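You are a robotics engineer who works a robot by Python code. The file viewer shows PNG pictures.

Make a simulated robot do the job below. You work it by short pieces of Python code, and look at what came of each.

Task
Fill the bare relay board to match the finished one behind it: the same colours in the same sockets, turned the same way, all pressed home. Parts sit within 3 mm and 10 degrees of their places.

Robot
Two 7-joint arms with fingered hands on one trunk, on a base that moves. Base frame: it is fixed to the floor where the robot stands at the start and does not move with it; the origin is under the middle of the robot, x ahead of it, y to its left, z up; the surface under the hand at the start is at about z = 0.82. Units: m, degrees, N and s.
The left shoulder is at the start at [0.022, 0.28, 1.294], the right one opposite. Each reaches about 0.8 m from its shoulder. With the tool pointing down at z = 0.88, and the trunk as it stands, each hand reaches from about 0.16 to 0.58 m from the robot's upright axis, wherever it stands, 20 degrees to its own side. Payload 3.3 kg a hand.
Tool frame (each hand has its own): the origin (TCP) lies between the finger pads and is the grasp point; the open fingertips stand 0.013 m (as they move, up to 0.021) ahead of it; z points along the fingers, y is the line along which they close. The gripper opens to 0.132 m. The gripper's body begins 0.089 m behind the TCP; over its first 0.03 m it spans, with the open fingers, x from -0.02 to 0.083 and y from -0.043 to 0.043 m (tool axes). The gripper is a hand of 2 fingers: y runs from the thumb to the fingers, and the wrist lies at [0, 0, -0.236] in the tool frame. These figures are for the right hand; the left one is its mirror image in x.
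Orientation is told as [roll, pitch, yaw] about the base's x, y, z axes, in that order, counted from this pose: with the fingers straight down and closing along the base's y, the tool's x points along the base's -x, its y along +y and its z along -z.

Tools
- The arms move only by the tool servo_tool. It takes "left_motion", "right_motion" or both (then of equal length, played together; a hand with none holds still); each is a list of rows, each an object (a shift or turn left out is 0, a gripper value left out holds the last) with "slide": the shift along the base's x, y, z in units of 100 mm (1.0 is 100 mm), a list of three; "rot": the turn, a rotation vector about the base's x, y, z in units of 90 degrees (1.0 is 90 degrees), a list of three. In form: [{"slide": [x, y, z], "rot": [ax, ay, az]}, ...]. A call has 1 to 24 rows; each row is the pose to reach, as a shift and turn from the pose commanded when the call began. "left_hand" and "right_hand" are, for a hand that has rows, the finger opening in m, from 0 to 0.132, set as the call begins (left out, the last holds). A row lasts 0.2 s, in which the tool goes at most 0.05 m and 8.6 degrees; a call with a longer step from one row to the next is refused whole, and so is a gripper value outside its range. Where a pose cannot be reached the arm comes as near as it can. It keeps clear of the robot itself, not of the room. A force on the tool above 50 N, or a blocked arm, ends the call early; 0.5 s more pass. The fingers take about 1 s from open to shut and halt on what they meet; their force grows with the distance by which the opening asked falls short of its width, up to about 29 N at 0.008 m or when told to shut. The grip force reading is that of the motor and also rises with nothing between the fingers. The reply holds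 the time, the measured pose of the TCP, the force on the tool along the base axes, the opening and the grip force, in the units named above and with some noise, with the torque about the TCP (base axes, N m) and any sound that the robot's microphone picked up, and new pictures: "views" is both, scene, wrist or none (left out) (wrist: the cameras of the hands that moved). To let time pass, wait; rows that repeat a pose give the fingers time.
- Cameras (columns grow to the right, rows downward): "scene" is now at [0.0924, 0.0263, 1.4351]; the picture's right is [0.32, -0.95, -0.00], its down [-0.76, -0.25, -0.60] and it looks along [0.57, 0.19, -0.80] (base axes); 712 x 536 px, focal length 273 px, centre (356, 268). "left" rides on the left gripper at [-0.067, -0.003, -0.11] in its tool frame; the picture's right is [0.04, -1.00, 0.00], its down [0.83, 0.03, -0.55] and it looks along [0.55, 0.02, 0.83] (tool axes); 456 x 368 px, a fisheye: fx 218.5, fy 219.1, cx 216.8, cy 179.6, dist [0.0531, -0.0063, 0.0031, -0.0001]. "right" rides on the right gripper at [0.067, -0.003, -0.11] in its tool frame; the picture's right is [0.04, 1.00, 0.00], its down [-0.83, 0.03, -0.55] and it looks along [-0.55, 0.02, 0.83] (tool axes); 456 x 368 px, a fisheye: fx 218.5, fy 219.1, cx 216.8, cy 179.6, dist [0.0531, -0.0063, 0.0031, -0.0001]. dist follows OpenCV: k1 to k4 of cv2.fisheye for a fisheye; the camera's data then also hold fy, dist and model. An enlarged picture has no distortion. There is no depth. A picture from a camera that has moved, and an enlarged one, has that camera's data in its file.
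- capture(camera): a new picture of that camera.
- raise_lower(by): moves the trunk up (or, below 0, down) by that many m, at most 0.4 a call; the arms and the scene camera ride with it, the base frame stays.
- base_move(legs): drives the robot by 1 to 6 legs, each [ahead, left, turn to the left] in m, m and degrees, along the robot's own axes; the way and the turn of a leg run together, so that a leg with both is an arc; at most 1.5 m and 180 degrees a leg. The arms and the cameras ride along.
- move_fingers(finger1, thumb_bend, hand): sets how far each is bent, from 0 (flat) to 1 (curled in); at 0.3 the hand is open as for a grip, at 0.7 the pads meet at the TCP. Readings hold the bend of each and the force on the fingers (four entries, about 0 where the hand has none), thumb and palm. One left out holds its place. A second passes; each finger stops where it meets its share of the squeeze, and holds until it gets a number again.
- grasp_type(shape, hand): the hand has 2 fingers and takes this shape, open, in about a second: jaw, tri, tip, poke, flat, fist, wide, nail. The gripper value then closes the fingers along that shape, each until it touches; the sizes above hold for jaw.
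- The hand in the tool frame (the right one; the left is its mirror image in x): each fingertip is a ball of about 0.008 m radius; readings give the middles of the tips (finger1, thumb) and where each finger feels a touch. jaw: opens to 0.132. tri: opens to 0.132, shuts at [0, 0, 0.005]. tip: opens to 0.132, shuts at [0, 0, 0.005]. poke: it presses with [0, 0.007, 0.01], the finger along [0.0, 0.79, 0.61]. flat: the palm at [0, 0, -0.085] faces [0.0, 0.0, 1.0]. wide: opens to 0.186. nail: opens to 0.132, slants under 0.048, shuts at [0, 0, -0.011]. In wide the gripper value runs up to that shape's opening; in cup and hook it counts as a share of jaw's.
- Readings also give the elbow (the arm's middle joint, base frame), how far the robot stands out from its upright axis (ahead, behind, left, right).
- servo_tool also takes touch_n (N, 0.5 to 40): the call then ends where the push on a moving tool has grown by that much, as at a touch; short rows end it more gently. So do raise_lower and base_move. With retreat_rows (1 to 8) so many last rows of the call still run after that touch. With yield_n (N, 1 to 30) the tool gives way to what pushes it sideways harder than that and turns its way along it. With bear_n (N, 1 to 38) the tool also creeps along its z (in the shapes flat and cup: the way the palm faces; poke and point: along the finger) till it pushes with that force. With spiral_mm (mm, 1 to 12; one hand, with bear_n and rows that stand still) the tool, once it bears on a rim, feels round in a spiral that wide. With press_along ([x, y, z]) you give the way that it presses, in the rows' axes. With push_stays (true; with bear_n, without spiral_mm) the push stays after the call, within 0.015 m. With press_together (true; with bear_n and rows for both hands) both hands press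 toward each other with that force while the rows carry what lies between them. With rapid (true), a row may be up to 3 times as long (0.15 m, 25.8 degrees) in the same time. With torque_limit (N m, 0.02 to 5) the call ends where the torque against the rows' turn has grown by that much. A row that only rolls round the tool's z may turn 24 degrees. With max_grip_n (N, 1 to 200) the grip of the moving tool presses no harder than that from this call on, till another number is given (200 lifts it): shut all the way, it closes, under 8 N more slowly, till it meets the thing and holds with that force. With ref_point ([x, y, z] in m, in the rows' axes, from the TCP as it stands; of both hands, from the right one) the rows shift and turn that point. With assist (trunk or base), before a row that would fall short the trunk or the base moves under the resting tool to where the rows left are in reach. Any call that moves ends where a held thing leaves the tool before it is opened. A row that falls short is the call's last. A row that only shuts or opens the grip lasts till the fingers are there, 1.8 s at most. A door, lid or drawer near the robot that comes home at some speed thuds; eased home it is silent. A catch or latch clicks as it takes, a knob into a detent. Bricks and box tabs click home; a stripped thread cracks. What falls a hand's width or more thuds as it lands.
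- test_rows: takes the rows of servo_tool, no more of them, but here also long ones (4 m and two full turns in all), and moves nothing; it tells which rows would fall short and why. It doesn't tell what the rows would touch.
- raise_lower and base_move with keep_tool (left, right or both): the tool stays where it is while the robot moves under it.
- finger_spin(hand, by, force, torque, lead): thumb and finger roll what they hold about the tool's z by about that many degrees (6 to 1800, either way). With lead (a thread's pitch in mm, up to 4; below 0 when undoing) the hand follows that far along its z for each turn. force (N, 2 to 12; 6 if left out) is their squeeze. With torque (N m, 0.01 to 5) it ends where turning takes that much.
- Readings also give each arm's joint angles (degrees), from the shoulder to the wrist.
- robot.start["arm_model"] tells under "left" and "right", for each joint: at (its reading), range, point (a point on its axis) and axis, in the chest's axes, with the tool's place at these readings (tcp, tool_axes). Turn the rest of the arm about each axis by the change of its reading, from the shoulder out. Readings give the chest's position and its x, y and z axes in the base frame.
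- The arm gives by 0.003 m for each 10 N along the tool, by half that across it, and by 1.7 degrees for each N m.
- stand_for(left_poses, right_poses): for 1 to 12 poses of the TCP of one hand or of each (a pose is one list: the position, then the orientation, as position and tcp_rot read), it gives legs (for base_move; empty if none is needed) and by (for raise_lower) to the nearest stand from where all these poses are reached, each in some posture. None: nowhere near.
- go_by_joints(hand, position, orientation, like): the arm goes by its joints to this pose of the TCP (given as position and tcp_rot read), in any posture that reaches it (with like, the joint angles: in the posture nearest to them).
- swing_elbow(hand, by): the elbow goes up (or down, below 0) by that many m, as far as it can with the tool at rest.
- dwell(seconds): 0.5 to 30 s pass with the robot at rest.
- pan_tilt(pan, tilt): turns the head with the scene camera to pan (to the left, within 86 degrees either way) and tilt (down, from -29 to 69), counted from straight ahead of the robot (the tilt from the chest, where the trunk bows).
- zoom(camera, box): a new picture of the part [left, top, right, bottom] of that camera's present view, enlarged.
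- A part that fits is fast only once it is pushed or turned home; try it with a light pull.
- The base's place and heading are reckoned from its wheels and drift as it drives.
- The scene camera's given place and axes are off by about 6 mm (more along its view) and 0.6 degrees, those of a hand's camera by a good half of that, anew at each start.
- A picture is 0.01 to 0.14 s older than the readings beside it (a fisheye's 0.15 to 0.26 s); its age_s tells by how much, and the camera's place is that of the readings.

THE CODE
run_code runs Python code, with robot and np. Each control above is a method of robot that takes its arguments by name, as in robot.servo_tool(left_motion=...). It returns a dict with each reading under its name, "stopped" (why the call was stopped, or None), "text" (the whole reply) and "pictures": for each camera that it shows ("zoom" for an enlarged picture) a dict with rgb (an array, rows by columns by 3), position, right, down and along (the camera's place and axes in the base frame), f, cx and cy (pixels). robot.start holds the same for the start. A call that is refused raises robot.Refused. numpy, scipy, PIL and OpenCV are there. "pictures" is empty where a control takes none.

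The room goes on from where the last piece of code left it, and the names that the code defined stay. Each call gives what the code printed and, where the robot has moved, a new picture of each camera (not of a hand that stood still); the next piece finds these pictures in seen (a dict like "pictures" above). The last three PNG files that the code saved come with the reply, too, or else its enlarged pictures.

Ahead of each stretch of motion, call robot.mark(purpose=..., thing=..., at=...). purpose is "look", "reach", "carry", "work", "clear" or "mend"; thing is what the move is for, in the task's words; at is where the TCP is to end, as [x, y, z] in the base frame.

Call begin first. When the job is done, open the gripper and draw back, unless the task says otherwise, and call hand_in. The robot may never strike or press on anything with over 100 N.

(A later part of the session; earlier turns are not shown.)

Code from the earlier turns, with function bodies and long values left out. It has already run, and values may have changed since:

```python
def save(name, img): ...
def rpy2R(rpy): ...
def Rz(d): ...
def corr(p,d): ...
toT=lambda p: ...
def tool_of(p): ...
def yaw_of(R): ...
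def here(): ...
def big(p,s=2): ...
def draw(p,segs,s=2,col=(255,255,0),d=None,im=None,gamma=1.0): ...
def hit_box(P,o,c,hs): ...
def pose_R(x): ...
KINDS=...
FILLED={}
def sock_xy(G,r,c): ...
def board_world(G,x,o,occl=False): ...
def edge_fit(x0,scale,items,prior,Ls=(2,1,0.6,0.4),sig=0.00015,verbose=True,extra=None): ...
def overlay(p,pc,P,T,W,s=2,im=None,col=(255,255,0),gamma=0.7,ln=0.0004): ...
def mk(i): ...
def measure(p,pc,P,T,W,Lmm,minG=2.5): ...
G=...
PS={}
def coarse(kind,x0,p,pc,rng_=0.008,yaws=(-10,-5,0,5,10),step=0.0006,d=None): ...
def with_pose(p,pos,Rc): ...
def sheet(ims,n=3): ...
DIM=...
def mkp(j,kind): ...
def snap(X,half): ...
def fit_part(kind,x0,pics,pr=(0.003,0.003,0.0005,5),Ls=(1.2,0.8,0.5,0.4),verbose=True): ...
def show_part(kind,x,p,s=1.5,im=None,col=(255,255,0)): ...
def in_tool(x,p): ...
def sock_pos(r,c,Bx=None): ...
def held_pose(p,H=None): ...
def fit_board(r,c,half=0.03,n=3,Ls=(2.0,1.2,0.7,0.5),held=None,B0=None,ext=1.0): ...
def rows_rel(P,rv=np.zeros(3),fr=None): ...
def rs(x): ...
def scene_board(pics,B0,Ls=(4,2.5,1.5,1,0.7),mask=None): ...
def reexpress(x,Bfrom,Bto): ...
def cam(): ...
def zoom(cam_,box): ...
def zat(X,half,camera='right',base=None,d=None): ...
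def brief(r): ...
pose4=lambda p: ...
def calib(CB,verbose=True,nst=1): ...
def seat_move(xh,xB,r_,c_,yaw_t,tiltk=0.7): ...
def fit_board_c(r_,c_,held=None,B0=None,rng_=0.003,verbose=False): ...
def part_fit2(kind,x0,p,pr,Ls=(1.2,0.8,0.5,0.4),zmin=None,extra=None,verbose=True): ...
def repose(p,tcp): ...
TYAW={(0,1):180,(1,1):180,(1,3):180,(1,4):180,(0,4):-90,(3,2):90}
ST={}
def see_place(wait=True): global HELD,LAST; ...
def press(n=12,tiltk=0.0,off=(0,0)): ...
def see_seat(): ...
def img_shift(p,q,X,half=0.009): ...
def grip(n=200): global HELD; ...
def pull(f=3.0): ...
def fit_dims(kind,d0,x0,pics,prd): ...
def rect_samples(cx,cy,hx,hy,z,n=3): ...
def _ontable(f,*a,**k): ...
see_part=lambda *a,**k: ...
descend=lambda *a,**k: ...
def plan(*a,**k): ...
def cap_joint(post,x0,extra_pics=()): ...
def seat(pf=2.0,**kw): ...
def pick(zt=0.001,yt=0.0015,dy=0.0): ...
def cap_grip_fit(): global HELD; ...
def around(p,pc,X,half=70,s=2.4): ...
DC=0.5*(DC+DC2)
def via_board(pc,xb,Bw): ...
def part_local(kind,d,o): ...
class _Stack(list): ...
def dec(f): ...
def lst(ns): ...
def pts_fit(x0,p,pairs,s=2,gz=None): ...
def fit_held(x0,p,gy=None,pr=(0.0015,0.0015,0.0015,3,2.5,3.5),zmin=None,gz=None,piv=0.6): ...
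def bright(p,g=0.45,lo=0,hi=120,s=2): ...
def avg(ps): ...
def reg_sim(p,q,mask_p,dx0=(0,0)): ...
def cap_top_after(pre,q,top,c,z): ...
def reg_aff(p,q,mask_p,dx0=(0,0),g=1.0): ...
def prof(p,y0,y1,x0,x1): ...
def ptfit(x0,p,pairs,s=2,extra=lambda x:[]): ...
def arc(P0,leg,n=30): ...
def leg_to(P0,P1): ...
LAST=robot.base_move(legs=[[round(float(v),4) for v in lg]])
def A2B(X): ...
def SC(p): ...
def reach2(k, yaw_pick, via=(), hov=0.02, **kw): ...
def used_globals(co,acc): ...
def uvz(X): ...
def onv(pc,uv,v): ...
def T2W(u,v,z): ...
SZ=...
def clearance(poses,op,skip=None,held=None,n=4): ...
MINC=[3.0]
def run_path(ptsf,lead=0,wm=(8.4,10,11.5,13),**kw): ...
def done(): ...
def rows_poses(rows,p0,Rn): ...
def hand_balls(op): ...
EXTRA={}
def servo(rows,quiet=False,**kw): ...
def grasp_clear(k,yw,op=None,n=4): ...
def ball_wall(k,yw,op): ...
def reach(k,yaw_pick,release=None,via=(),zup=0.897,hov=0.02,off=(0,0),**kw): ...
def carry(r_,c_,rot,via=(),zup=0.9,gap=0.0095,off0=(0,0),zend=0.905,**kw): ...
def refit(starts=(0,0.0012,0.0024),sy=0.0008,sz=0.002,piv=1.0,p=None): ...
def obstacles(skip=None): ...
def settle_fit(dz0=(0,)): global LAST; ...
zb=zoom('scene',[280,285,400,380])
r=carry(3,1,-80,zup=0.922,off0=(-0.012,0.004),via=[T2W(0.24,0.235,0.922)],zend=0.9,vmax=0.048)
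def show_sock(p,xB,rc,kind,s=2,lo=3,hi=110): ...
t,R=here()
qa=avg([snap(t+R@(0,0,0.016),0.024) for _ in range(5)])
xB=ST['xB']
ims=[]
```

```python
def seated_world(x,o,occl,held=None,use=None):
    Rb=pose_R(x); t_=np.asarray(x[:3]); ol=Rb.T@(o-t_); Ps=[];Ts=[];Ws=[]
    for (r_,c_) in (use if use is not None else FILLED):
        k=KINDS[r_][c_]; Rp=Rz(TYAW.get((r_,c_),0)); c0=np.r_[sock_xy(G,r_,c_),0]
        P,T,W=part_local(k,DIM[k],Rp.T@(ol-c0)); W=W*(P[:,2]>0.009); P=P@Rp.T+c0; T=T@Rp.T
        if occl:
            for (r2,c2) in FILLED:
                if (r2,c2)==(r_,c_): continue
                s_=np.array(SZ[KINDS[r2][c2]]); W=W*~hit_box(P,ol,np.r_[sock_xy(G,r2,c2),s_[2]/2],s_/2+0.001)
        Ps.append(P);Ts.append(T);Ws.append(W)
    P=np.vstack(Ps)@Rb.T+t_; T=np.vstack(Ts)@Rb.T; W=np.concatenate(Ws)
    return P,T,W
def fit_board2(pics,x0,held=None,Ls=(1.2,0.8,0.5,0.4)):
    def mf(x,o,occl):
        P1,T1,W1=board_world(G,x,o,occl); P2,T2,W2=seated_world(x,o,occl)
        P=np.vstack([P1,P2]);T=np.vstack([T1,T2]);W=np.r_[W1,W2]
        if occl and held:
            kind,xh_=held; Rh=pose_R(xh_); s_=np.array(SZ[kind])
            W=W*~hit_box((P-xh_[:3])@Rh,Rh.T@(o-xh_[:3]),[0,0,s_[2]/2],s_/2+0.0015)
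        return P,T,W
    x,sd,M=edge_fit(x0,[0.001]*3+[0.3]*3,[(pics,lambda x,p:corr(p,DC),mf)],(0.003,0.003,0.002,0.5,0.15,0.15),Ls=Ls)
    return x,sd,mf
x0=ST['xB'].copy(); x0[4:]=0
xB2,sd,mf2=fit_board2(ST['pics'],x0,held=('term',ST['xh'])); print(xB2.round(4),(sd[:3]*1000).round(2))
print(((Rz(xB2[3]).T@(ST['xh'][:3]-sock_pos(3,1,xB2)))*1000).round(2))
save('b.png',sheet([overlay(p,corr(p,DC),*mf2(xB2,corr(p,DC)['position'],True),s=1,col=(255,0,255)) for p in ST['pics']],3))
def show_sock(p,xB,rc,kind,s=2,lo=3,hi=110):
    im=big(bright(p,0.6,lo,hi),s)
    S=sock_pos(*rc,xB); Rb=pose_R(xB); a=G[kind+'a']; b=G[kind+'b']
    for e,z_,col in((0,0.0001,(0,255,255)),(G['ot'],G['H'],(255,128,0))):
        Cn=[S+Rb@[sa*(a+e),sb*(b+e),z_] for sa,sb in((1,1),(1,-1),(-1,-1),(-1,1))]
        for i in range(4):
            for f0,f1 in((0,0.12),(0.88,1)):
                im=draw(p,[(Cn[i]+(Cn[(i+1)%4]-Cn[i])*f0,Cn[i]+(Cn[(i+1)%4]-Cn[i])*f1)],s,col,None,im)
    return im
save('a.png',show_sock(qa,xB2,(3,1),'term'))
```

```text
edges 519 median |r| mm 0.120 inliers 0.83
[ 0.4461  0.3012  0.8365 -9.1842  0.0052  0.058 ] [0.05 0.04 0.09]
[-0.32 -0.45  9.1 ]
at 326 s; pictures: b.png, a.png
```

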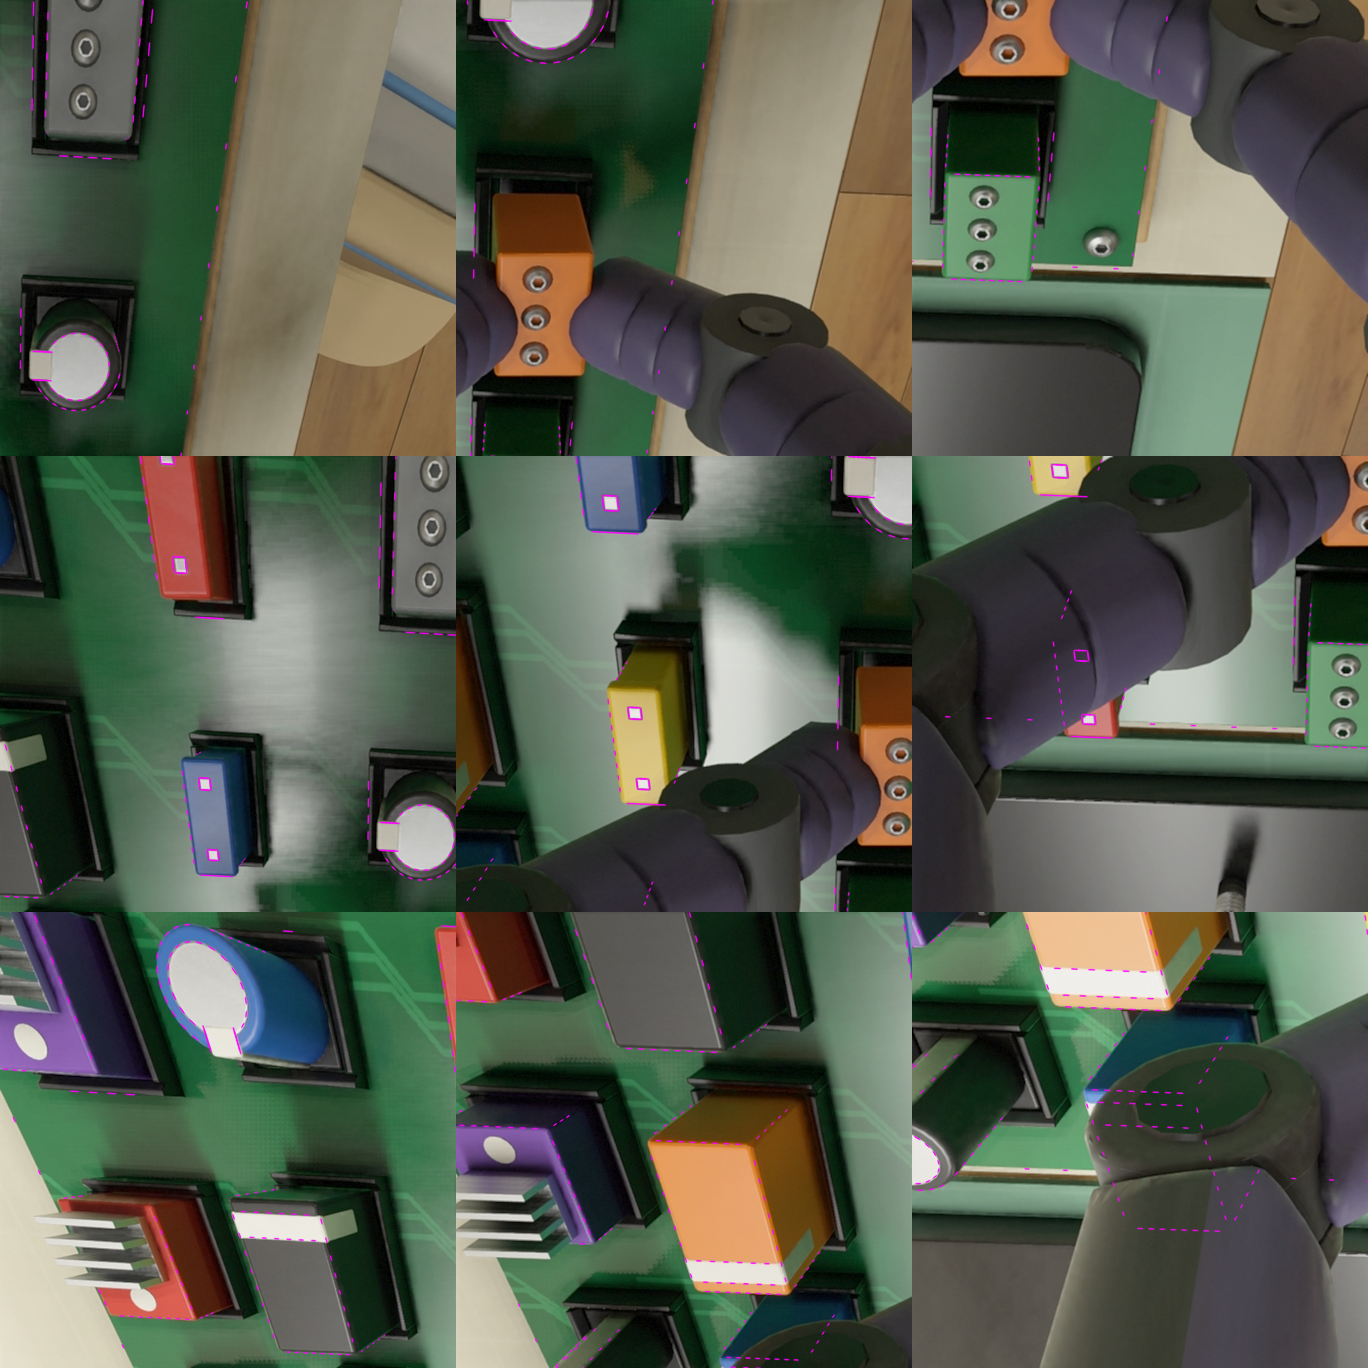

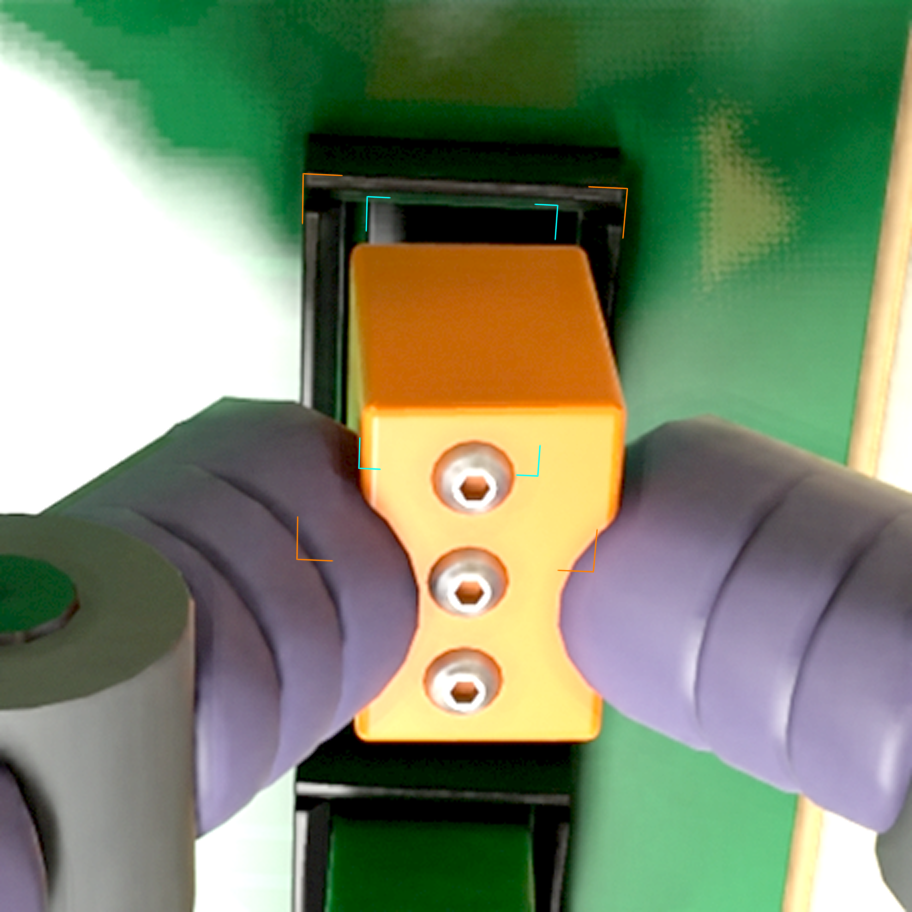

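```python
_fbc0=fit_board_c
def fit_board_c(r_,c_,held=None,B0=None,rng_=0.003,verbose=False):
    x,sd,pics_,mf_=_fbc0(r_,c_,held,B0,rng_)
    x0=x.copy(); x0[4:]=0
    x,sd,mf_=fit_board2(pics_,x0,held=held)
    return x,sd,pics_,mf_
ST['xB']=xB2
seat(n=12,pf=1.2,tiltk=0,off=(0.0005,0))
```

```text
move mm [ 0.88  0.31 -9.1 ] turn [-0.    0.   -0.11]
t 328.8 pos [0.3984, 0.3524, 0.8573] rot [0.1, -0.2, 81.0] F [-1.7, -0.2, 3.9] open 0.009 fing [30.0, 29.1] q [73, 16, -114, 105, -65, -23, 67]
   > heard: snap
   > stopped in row 11 (right hand): the force on the tool changed by as much as was asked; the commanded pose now lies on the row's line, as far along as the tool got
t 329.4 pos [0.3984, 0.3525, 0.8576] rot [0.1, -0.1, 81.0] F [-1.9, -2.8, -0.6] open 0.009 fing [29.1, 28.3] q [73, 15, -114, 105, -65, -23, 67]
edges 47 median |r| mm 0.048 inliers 0.77
edges 507 median |r| mm 0.108 inliers 0.85
by the grip, in socket mm [ 0.41  0.53 -0.65] tips [[0.0, 0.012, 0.0043], [0.0, -0.0103, 0.0034]]
seated True rim False
at 329 s; pictures: scene, right, c.png
```

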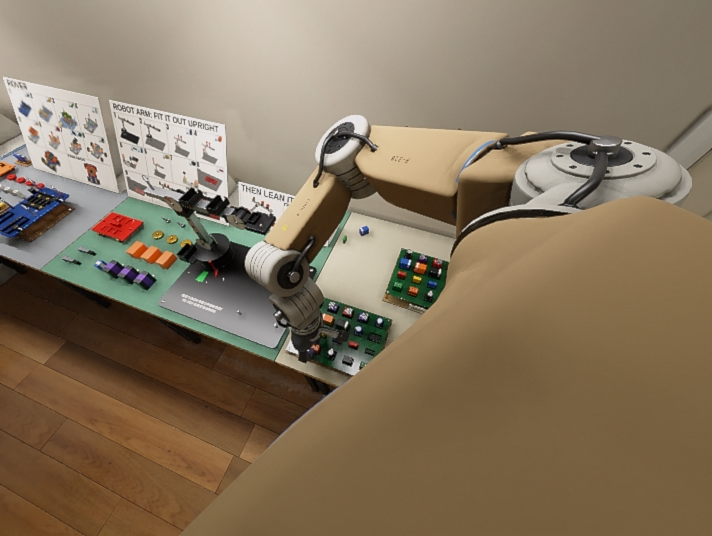

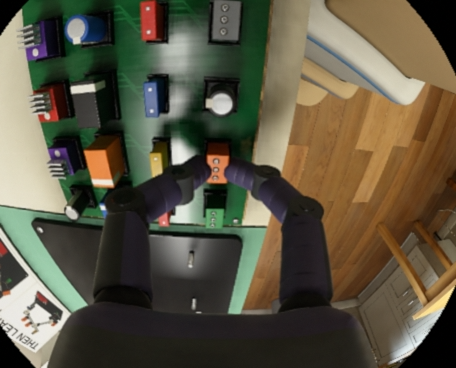

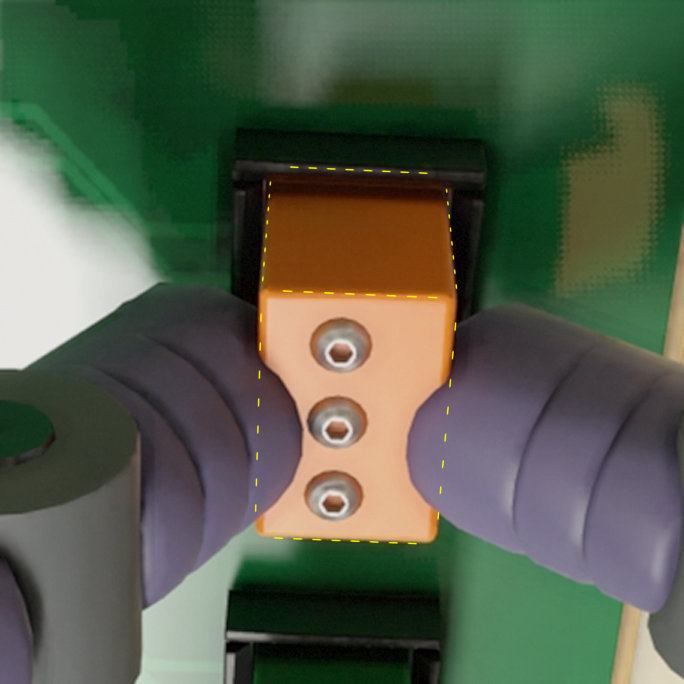

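```python
def fit_held(x0,p,gy=None,pr=(0.0015,0.0015,0.0015,3,3,3.5),zmin=None,gz=None,piv=0.6):
    t_,R_=tool_of(p); gp=t_+R_@np.array((0,0,0.0045)); ax=ST.get('gax',1)
    gy=ST['g'][ax] if gy is None else gy
    tx0=held_pose(p,in_tool(np.r_[ST['x2'],0,0],ST['pre']))[5-ax]
    yw=yaw_of(R_)+ST.get('gyaw',0); box=ST['kind']!='cap'
    def ex(x):
        g_=pose_R(x).T@(gp-x[:3])
        e=[(g_[ax]-gy)/0.0003,g_[1-ax]/0.0012,(x[5-ax]-tx0)/piv]
        if gz: e.append((g_[2]-gz[0])/gz[1])
        if box: e.append(((x[3]+90-yw+90)%180-90)/(0.5 if ax else 2.0))
        return np.array(e)
    x0=np.array(x0,float)
    if box and ax: x0[3]-=((x0[3]+90-yw+90)%180-90)
    x,sd=part_fit2(ST['kind'],x0,p,pr,Ls=(1.2,0.8,0.6,0.4),zmin=zmin,extra=ex)
    g_=pose_R(x).T@(gp-x[:3])
    print('held',x.round(4),'sd',(sd[:3]*1000).round(2),sd[3:].round(1),'tips in part',(g_*1000).round(2))
    return x,g_
print(PS['fuseG'],grasp_clear('fuseG',PS['fuseG'][3],0.029))
for yw in (171,-9): print(yw,clearance([(sock_pos(2,4)+[0,0,0.0155+0.0045],rpy2R([0,0,yw]))],0.024,n=3))
MINC[0]=2
r=reach('fuseG',PS['fuseG'][3],release=0.017,zup=0.897,off=(0,-0.003))
MINC[0]=3
if r: save('b.png',see_part()); print(toT(ST['x'][:2]))
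```

```text
[ 0.755   0.3569  0.8187 79.132 ] [(15.5, 'poster', 0, 42), (29.1, 'relB1', 0, 26), (35.5, 'poster foot', 0, 0), (87.4, 'wall', 0, 34)]
171 [(-0.4, 'seated 23', 0, 24), (22.5, 'seated 13', 0, 26), (23.5, 'seated 33', 0, 24)]
-9 [(-1.7, 'seated 23', 0, 3), (22.0, 'seated 13', 0, 4), (23.2, 'seated 33', 0, 3)]
rows 17 turn -2.0 clear mm [(3.4, 'seated 21', 0, 24), (21.7, 'fuseG', 50, 0), (21.8, 'seated 11', 22, 0), (22.4, 'seated 00', 26, 0)]
t 333.7 pos [0.7558, 0.3543, 0.87] rot [0.3, 0.4, 79.1] F [-0.2, -0.6, -0.4] open 0.0178 fing [0.0, 0.1] q [78, 36, -121, 45, -54, 18, 0]
edges 70 median |r| mm 0.067 inliers 0.99
part [ 0.7542  0.355   0.8186 78.4443] sd [0.08 0.29 0.62] 0.96 moved [-0.8 -1.9 -0.1]
[0.4056 0.4682]
at 334 s; pictures: scene, right, b.png
```

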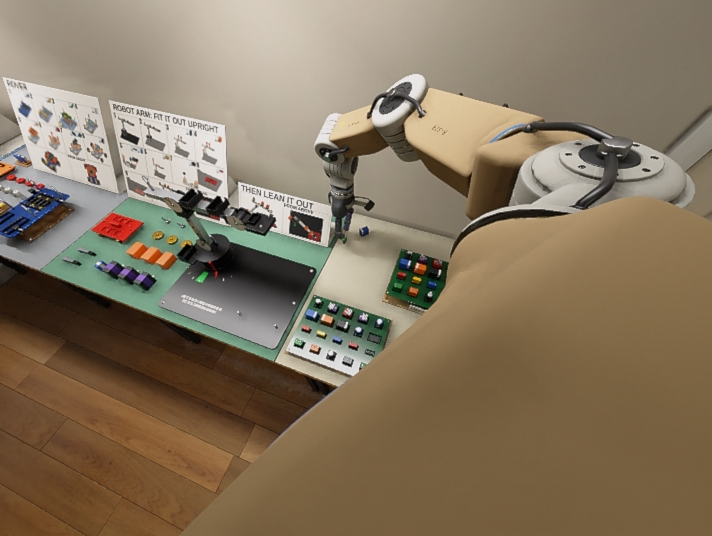

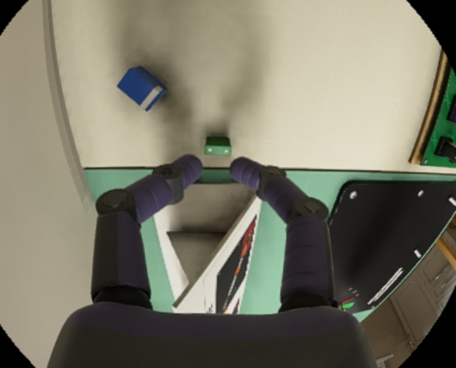

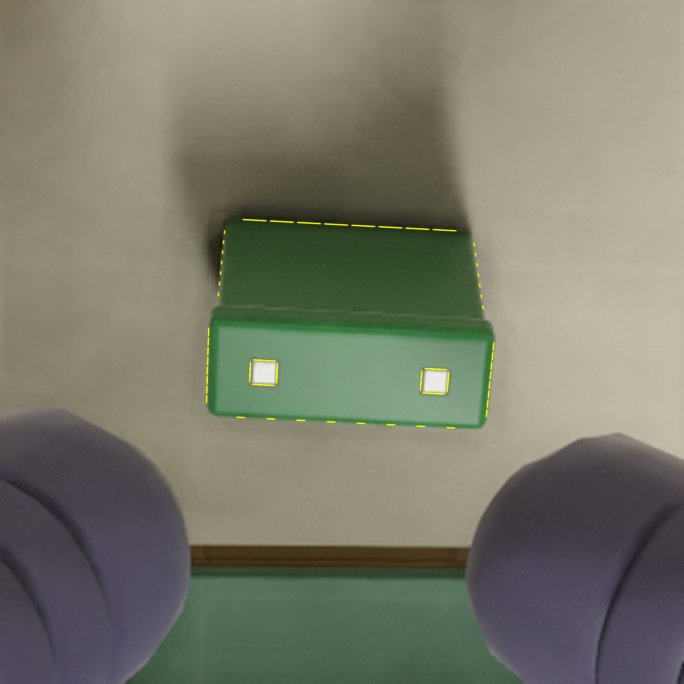

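```python
ST.update(gax=0,gyaw=90)
def descend_long(dx=0.0007,gh=0.0192,op=0.029):
    x=ST['x']; p0,Rn=here(); tg=x[:3]+Rz(x[3])@[dx,0,gh+0.0052]
    dy=(x[3]-yaw_of(Rn)+90)%180-90; ST['yaw']+=dy
    rows=plan(p0,Rn,[np.r_[tg[:2],p0[2]-0.012,dy],np.r_[tg,dy]],rad=0.01,tail=2.0)
    tx=robot.test_rows(right_motion=rows)['text']
    if not tx.startswith('every row'): print(tx); return None
    servo(rows,right_hand=op,touch_n=5)
    t_,R_=here(); p_=snap(t_+R_@(0,0,0.013),0.024); x0=x.copy(); x0[:3]+=t_-tg
    x0=coarse('fuse',x0,p_,corr(p_,DC),0.002,(0,),0.0004)
    x2,sd=part_fit2('fuse',x0,p_,(0.002,0.002,0.001,1.5),Ls=(1.0,0.6,0.4))
    g_=Rz(x2[3]).T@(t_+R_@(0,0,0.0052)-x2[:3]); ST.update(x2=x2,g=g_,pre=p_)
    print('tips in part mm',(g_*1000).round(2),'yaw off',round((x2[3]-yaw_of(R_)+90)%180-90,2),'table',x2[2].round(4))
    return show_part('fuse',x2,p_,2)
im=_ontable(descend_long)
if im is not None: save('b.png',im)
```

```text
t 335.9 pos [0.7527, 0.3549, 0.8441] rot [-0.1, -0.4, 78.0] F [-0.3, 0.0, 0.2] open 0.0292 fing [0.0, 0.0] q [73, 33, -121, 40, -50, 18, 0]
edges 71 median |r| mm 0.070 inliers 1.00
tips in part mm [ 0.86 -0.01 18.86] yaw off 0.42 table 0.8194
at 336 s; pictures: scene, right, b.png
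```

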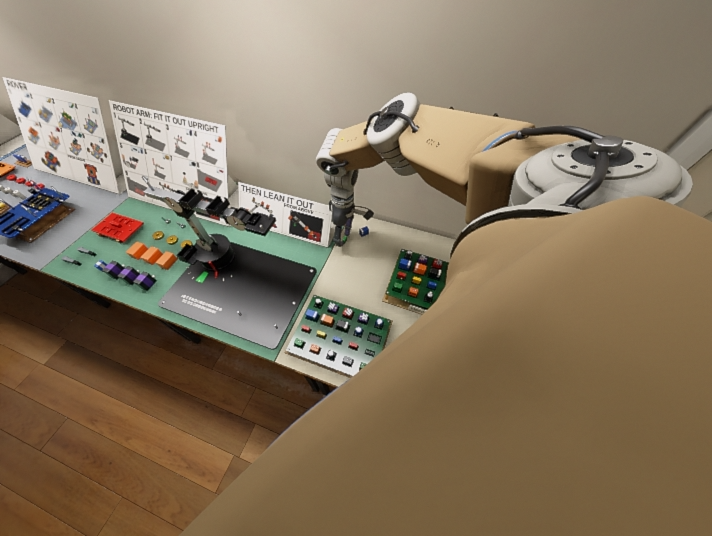

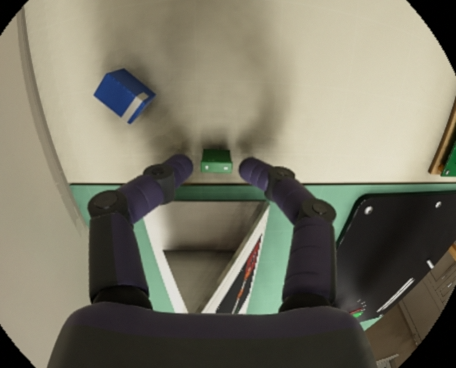

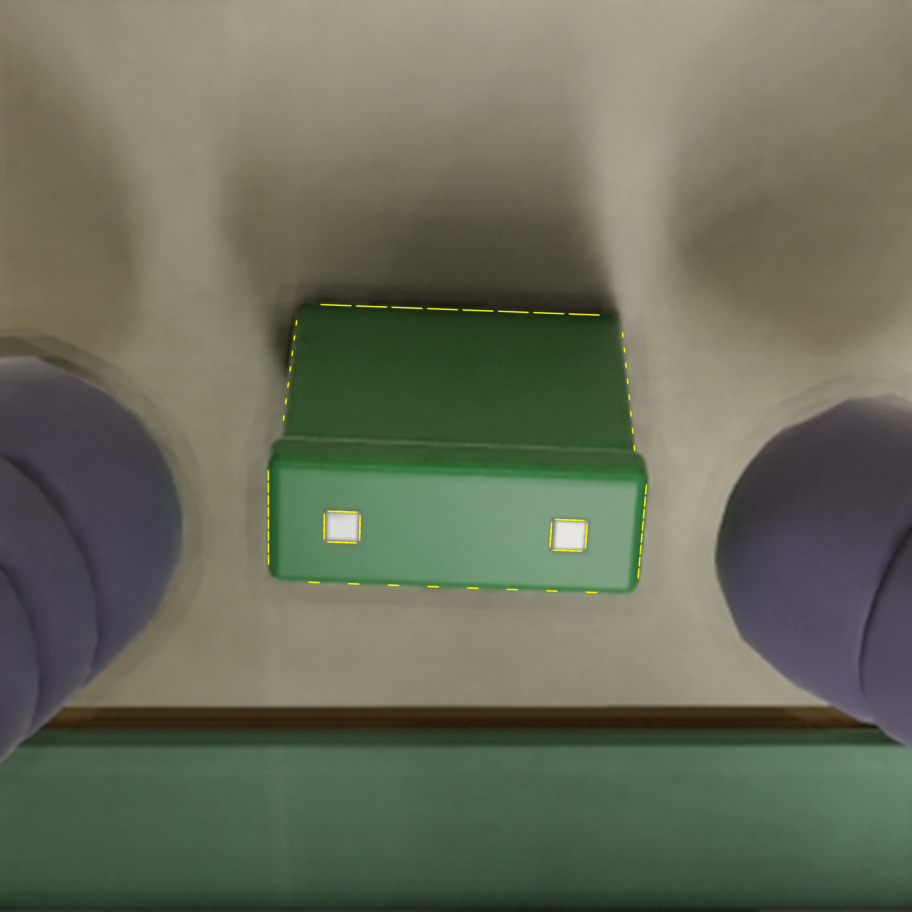

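```python
save('a.png',grip()); print(LAST.get('right_touch'),LAST['right_fingertips'])
```

```text
t 337.4 pos [0.7528, 0.3548, 0.844] rot [-0.2, -0.4, 78.0] F [-1.2, -0.1, 0.1] open 0.0187 fing [26.9, 26.8] q [73, 33, -121, 40, -50, 18, 0]
edges 26 median |r| mm 0.035 inliers 0.92
held [ 0.7536  0.3535  0.8216 77.9894 -1.5657  0.0633] sd [0.23 0.26 0.46] [1.2 1.3 0.5] tips in part [ 0.9   0.34 17.32]
[[0.0, 0.01, 0.0032], [-0.0006, -0.0107, 0.0025]] [[0.0003, 0.0145, 0.0041], [0.0002, -0.0149, 0.0028]]
at 337 s; pictures: scene, right, a.png
```

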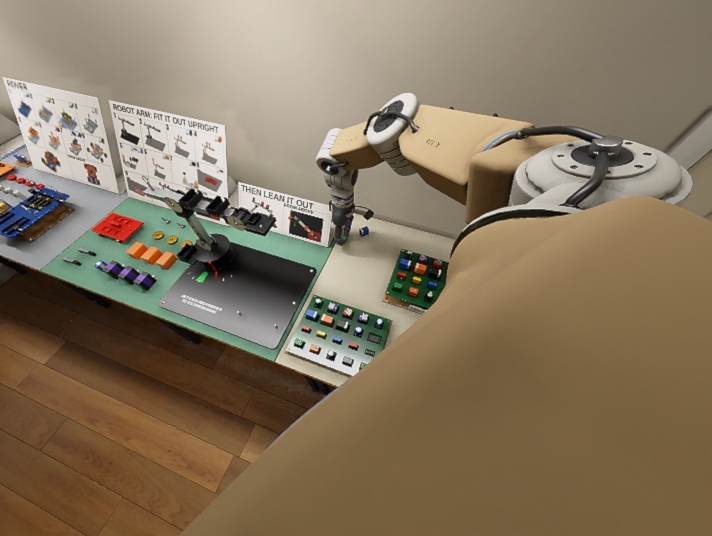

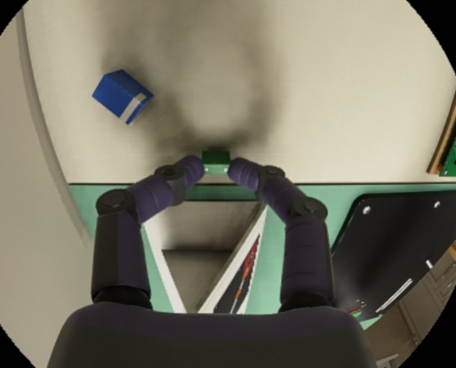

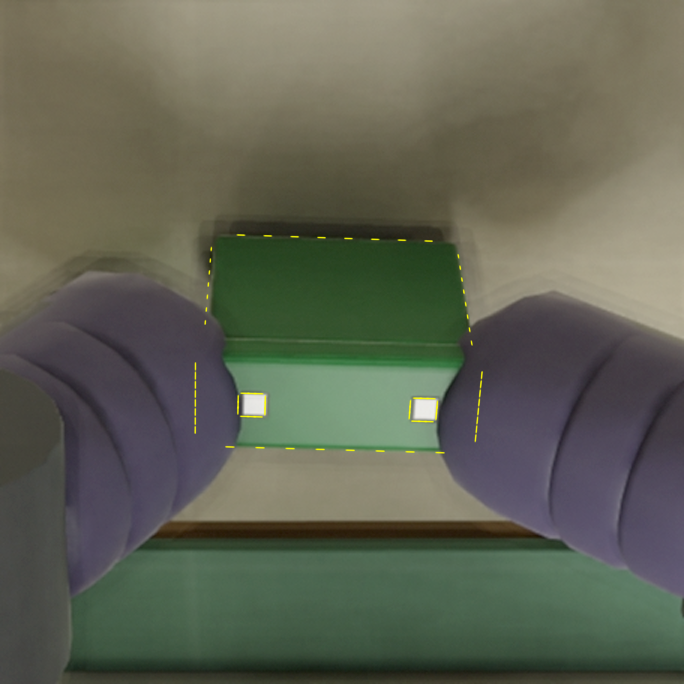

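```python
r=carry(2,4,93,zup=0.895,off0=(-0.004,-0.01),zend=0.9)
if r:
    save('b.png',see_place()); outs=refit((0,0.0012))
```

```text
rows 18 turn 92.9 clear mm [(8.5, 'seated 23', 53, 22), (15.2, 'seated 03 fins', 34, 60), (15.3, 'seated 13', 39, 58), (19.7, 'poster', 0, 42)]
t 342.1 pos [0.4131, 0.221, 0.8711] rot [0.4, -0.1, 171.0] F [-0.6, 0.0, 0.5] open 0.0187 fing [26.7, 26.7] q [72, 26, -126, 132, -65, -40, -8]
edges 25 median |r| mm 0.021 inliers 1.00
held [  0.4144   0.2206   0.8486 171.0881  -0.5671   0.3449] sd [0.23 0.22 0.42] [1.2 1.1 0.5] tips in part [ 0.87  0.16 17.28]
edges 65 median |r| mm 0.082 inliers 0.71
edges 500 median |r| mm 0.100 inliers 0.87
board [ 0.4468  0.2996  0.837  -9.2021 -0.1365  0.0368] sd [0.04 0.04 0.09] | in socket mm [-0.34  0.85 11.38] turn 0.29
edges 27 median |r| mm 0.035 inliers 1.00
  tips [ 0.96  0.18 17.15] tilt [-0.48  0.2 ] in socket [-0.28  0.84 11.51] sd [0.46 0.21 0.9 ]
edges 25 median |r| mm 0.039 inliers 1.00
  tips [ 0.9   0.17 17.27] tilt [-0.52  0.22] in socket [-0.34  0.84 11.39] sd [0.46 0.21 0.9 ]
at 343 s; pictures: scene, right, b.png
```

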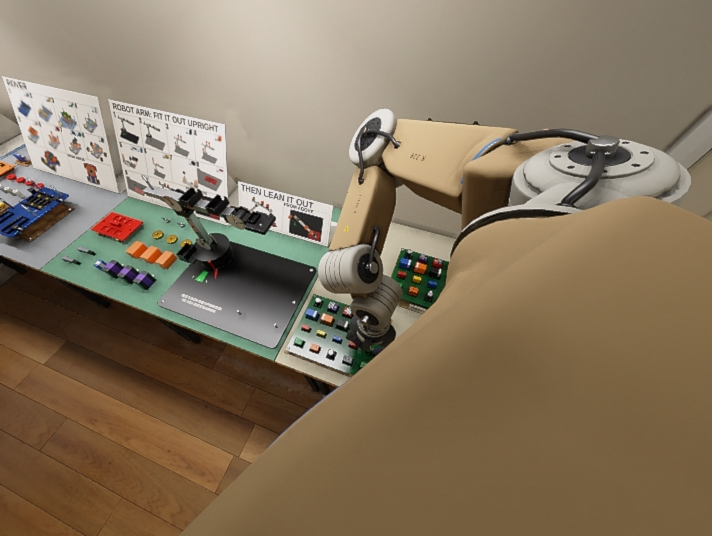

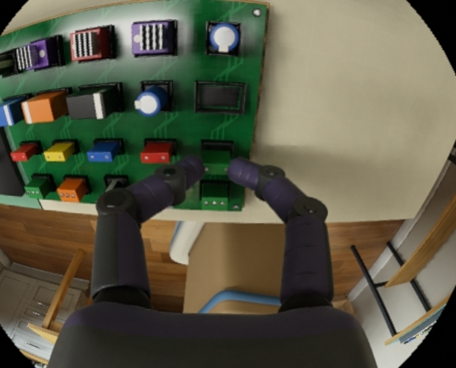

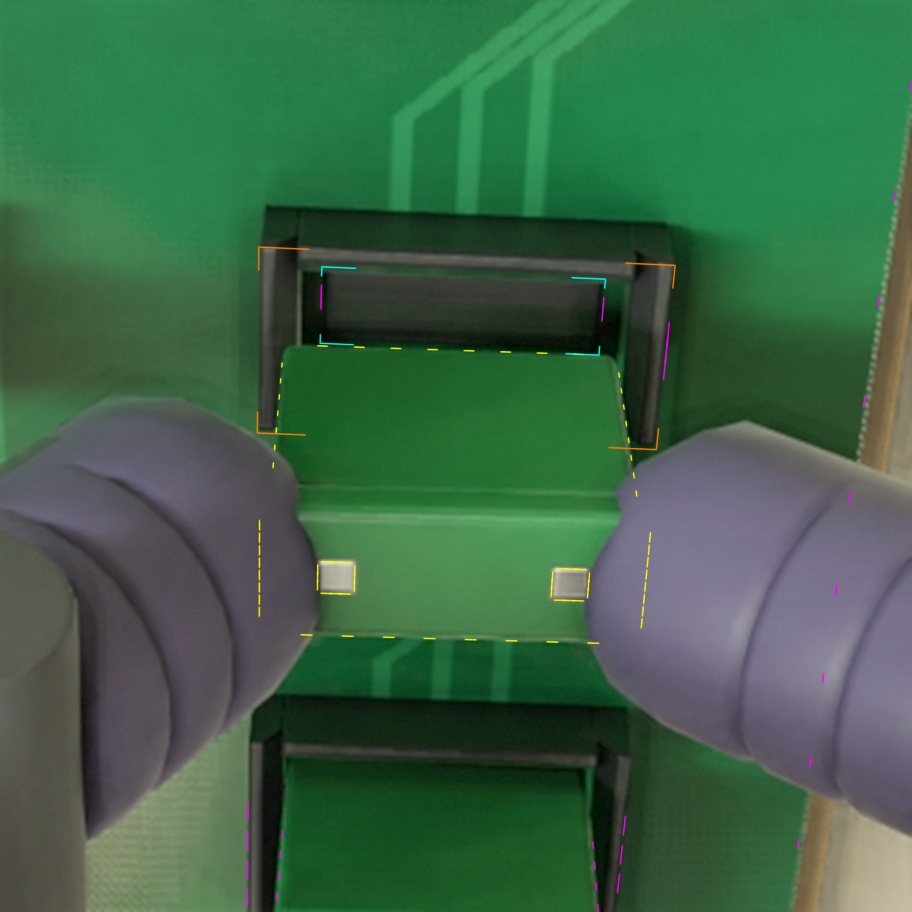

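```python
tx=robot.test_rows(right_motion=rows_rel([[0,0,-0.007],[0,0,-0.014],[0,0,-0.021]]))['text']; print(tx[:200])
if tx.startswith('every row'): seat(n=12,pf=1.2,tiltk=0)
```

```text
every row is in reach
right fingertips at the last pose, as now bent (base frame): [[0.41, 0.206, 0.844], [0.415, 0.236, 0.845]]
move mm [  0.2   -0.89 -11.38] turn [-0.    0.   -0.29]
t 345.6 pos [0.4133, 0.2205, 0.8534] rot [0.5, 0.0, 171.0] F [1.3, 1.5, 1.6] open 0.0187 fing [25.9, 27.5] q [69, 27, -127, 128, -61, -42, -13]
   > heard: snap
   > stopped in row 12 (right hand): the force on the tool changed by as much as was asked; the commanded pose now lies on the row's line, as far along as the tool got
t 346.3 pos [0.4133, 0.2205, 0.8536] rot [0.4, 0.0, 171.0] F [1.1, 1.5, -2.7] open 0.0183 fing [25.6, 27.4] q [69, 27, -127, 128, -61, -42, -13]
edges 69 median |r| mm 0.137 inliers 0.81
edges 528 median |r| mm 0.102 inliers 0.88
by the grip, in socket mm [ 0.02 -0.16 -3.67] tips [[0.0, 0.0147, 0.0041], [0.0002, -0.0149, 0.0028]]
seated True rim False
at 346 s; pictures: scene, right, c.png
```

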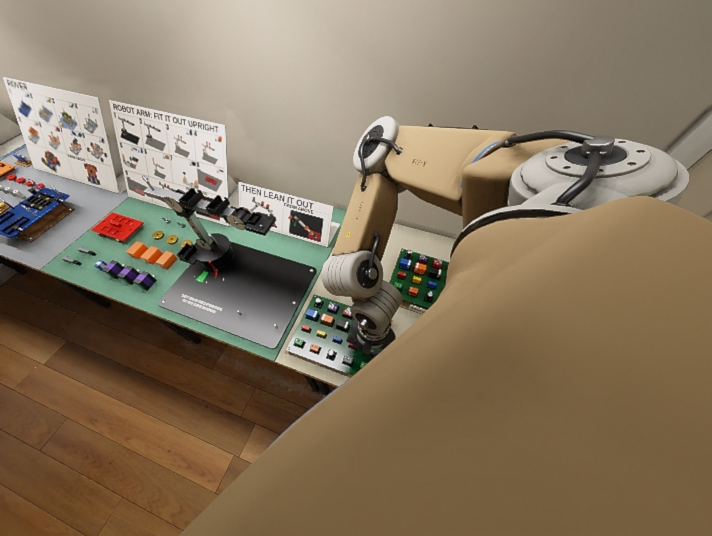

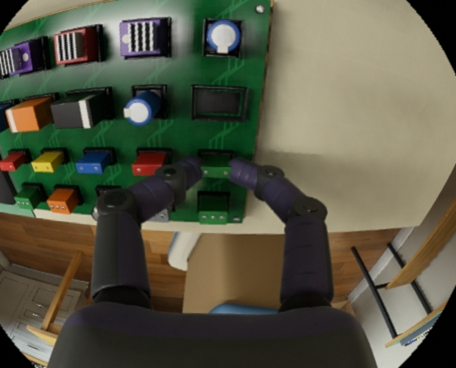

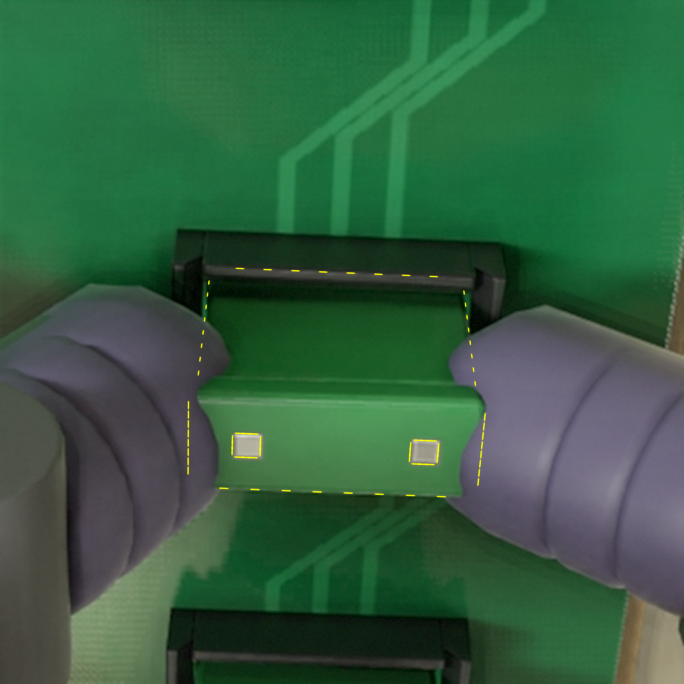

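```python
ST.update(gax=1,gyaw=0)
print(PS['relB1'],grasp_clear('relB1',PS['relB1'][3]-90))
MINC[0]=-1.0
r=reach('relB1',PS['relB1'][3]-90,release=0.022,zup=0.897,off=(-0.004,0))
MINC[0]=3
if r: save('b.png',see_part()); print(toT(ST['x'][:2]))
```

```text
[  0.8007   0.3003   0.8187 217.6282] [(19.2, 'wall', 0, 52), (60.7, 'poster', 0, 42), (68.7, 'poster foot', 0, 24), (95.4, 'finished pcb', 0, 13)]
rows 18 turn -43.4 clear mm [(-0.8, 'seated 23', 0, 24), (21.7, 'seated 13', 19, 21), (22.0, 'seated 04', 22, 0), (22.7, 'relB1', 53, 21)]
t 351.1 pos [0.7969, 0.3013, 0.8777] rot [-0.3, 0.0, 127.8] F [-0.3, 0.0, -0.1] open 0.0226 fing [0.0, 0.1] q [79, 44, -122, 47, -52, 19, -55]
edges 68 median |r| mm 0.055 inliers 0.97
part [  0.7979   0.2991   0.819  216.8883] sd [0.17 0.2  0.52] 0.47 moved [-2.7 -1.2  0.3]
[0.4579 0.4204]
at 351 s; pictures: scene, right, b.png
```

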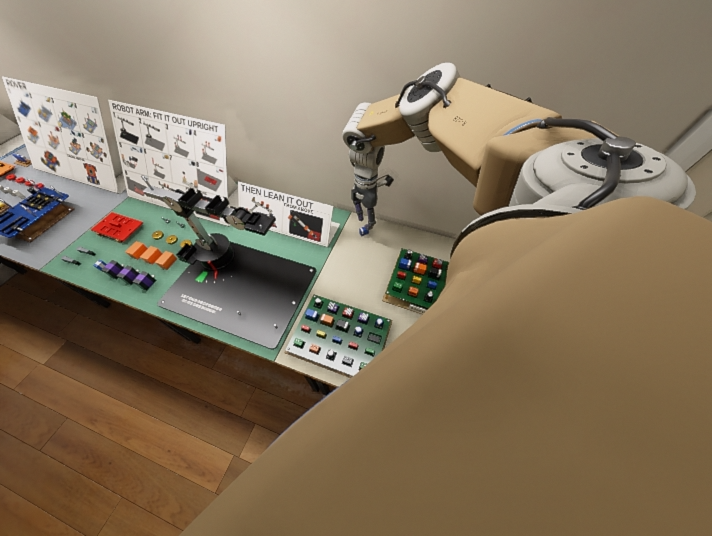

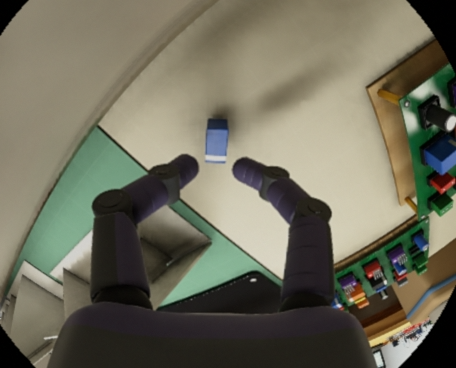

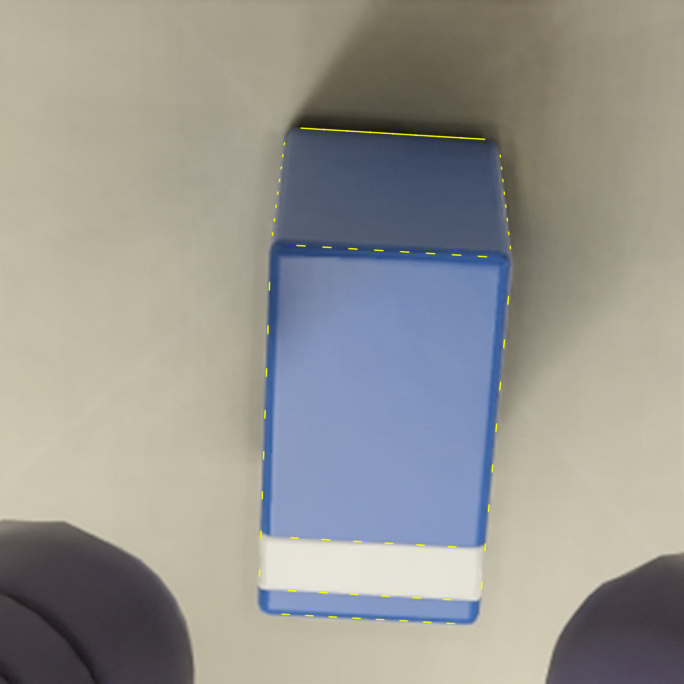

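```python
tx=robot.test_rows(right_motion=rows_rel([[0.002,-0.002,-0.014],[0.002,-0.002,-0.03]]))['text']; print(tx[:60])
if tx.startswith('every row'):
    EXTRA['touch_n']=5
    ok=pick(yt=0.002); print(LAST.get('right_touch'),LAST['right_fingertips'])
```

```text
every row is in reach
right fingertips at the last pose, as 
t 352.8 pos [0.7976, 0.3003, 0.8491] rot [0.0, 0.1, 126.7] F [0.6, 0.0, 0.0] open 0.0264 fing [0.0, 0.0] q [73, 39, -124, 37, -49, 24, -54]
edges 68 median |r| mm 0.082 inliers 0.99
tips in part mm [ 1.5  -1.66 25.5 ] yaw off 0.33 table 0.8179
t 354.1 pos [0.7973, 0.2999, 0.8487] rot [0.0, 0.1, 126.7] F [-0.8, 1.1, 0.6] open 0.0142 fing [24.7, 24.7] q [73, 40, -124, 38, -49, 24, -54]
edges 54 median |r| mm 0.068 inliers 0.98
held [   0.7993    0.2996    0.8196 -143.3781   -0.2501    2.4019] sd [0.25 0.24 0.37] [0.5 0.5 0.7] tips in part [ 0.23 -1.55 24.2 ]
pick ok True
[[0.0004, 0.0089, 0.0041], [0.0, -0.0075, 0.0038]] [[0.0004, 0.0137, 0.0032], [-0.0001, -0.0132, 0.0031]]
at 354 s; pictures: scene, right, a.png
```

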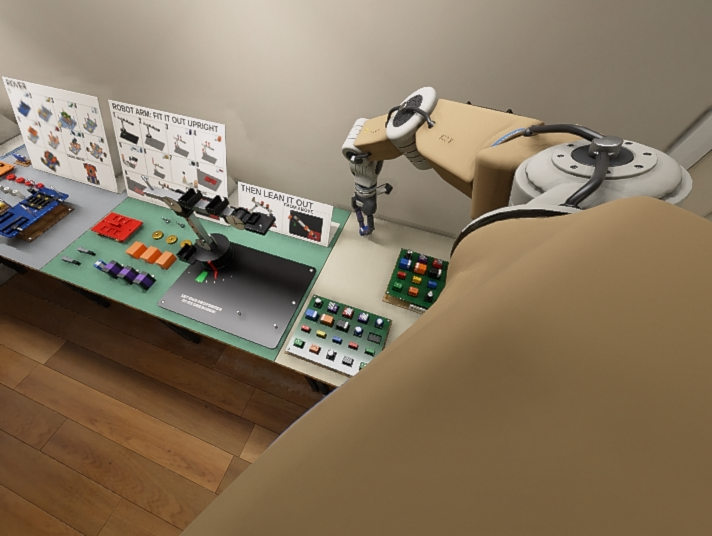

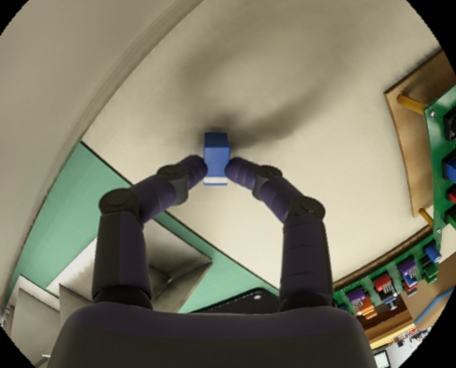

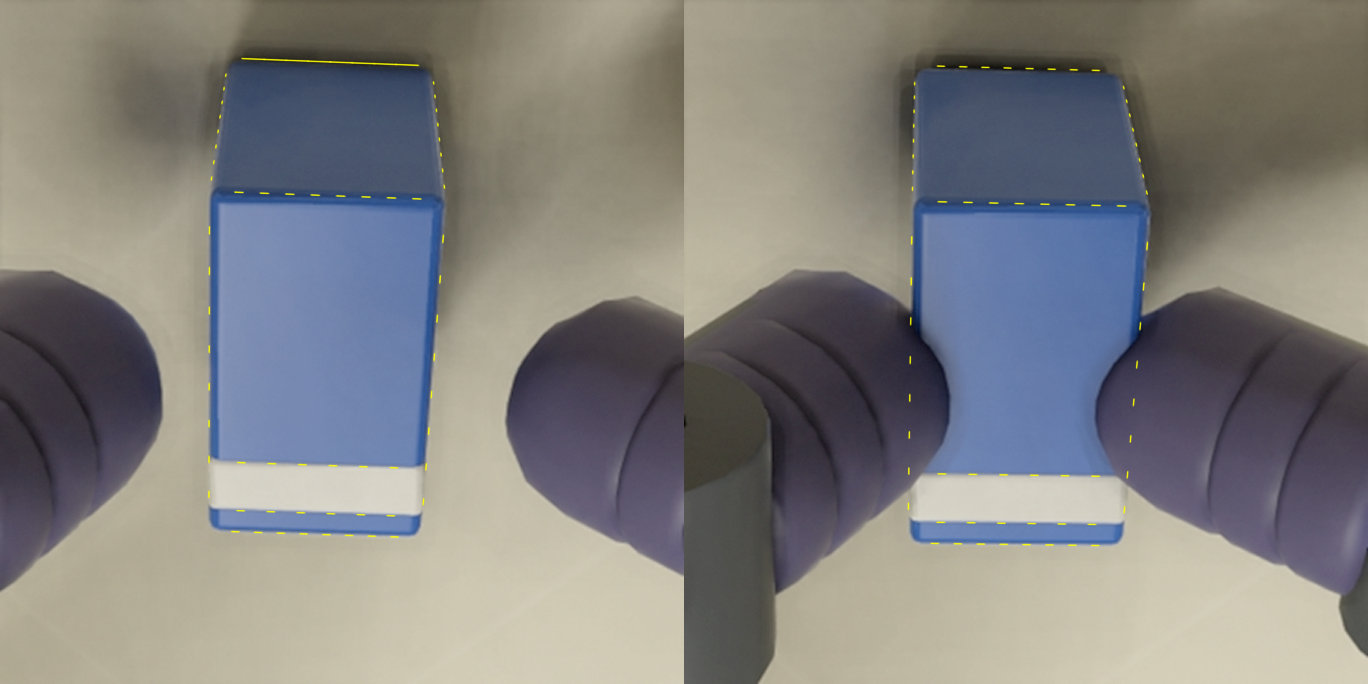

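```python
r=carry(1,4,-46,zup=0.903,off0=(-0.008,0),zend=0.91,gap=0.01)
if r:
    save('b.png',see_place()); outs=refit((0,0.0012))
```

```text
rows 16 turn -45.8 clear mm [(10.7, 'seated 04', 47, 22), (14.8, 'seated 24', 47, 0), (19.4, 'seated 03 fins', 33, 58), (19.4, 'seated 13', 40, 55)]
t 358.2 pos [0.4513, 0.216, 0.8775] rot [-0.2, 0.3, 80.9] F [0.2, -0.1, 0.0] open 0.0143 fing [24.9, 25.1] q [68, 40, -117, 133, -69, -39, 69]
edges 54 median |r| mm 0.102 inliers 1.00
held [  0.4511   0.2141   0.8484 170.9049   0.1247   2.2109] sd [0.24 0.23 0.35] [0.5 0.5 0.7] tips in part [-0.07 -1.5  23.87]
edges 42 median |r| mm 0.039 inliers 0.90
edges 302 median |r| mm 0.135 inliers 0.70
board [ 0.4468  0.3028  0.8365 -9.0785  0.0521 -0.0627] sd [0.05 0.14 0.13] | in socket mm [-0.84 -2.94 11.9 ] turn -0.02
edges 54 median |r| mm 0.095 inliers 0.98
  tips [-0.05 -1.58 23.81] tilt [-0.24  2.1 ] in socket [-0.87 -2.87 11.95] sd [0.24 0.29 0.56]
edges 54 median |r| mm 0.088 inliers 0.98
  tips [-0.06 -1.54 23.87] tilt [-0.22  2.09] in socket [-0.87 -2.84 11.89] sd [0.24 0.29 0.56]
at 359 s; pictures: scene, right, b.png
```

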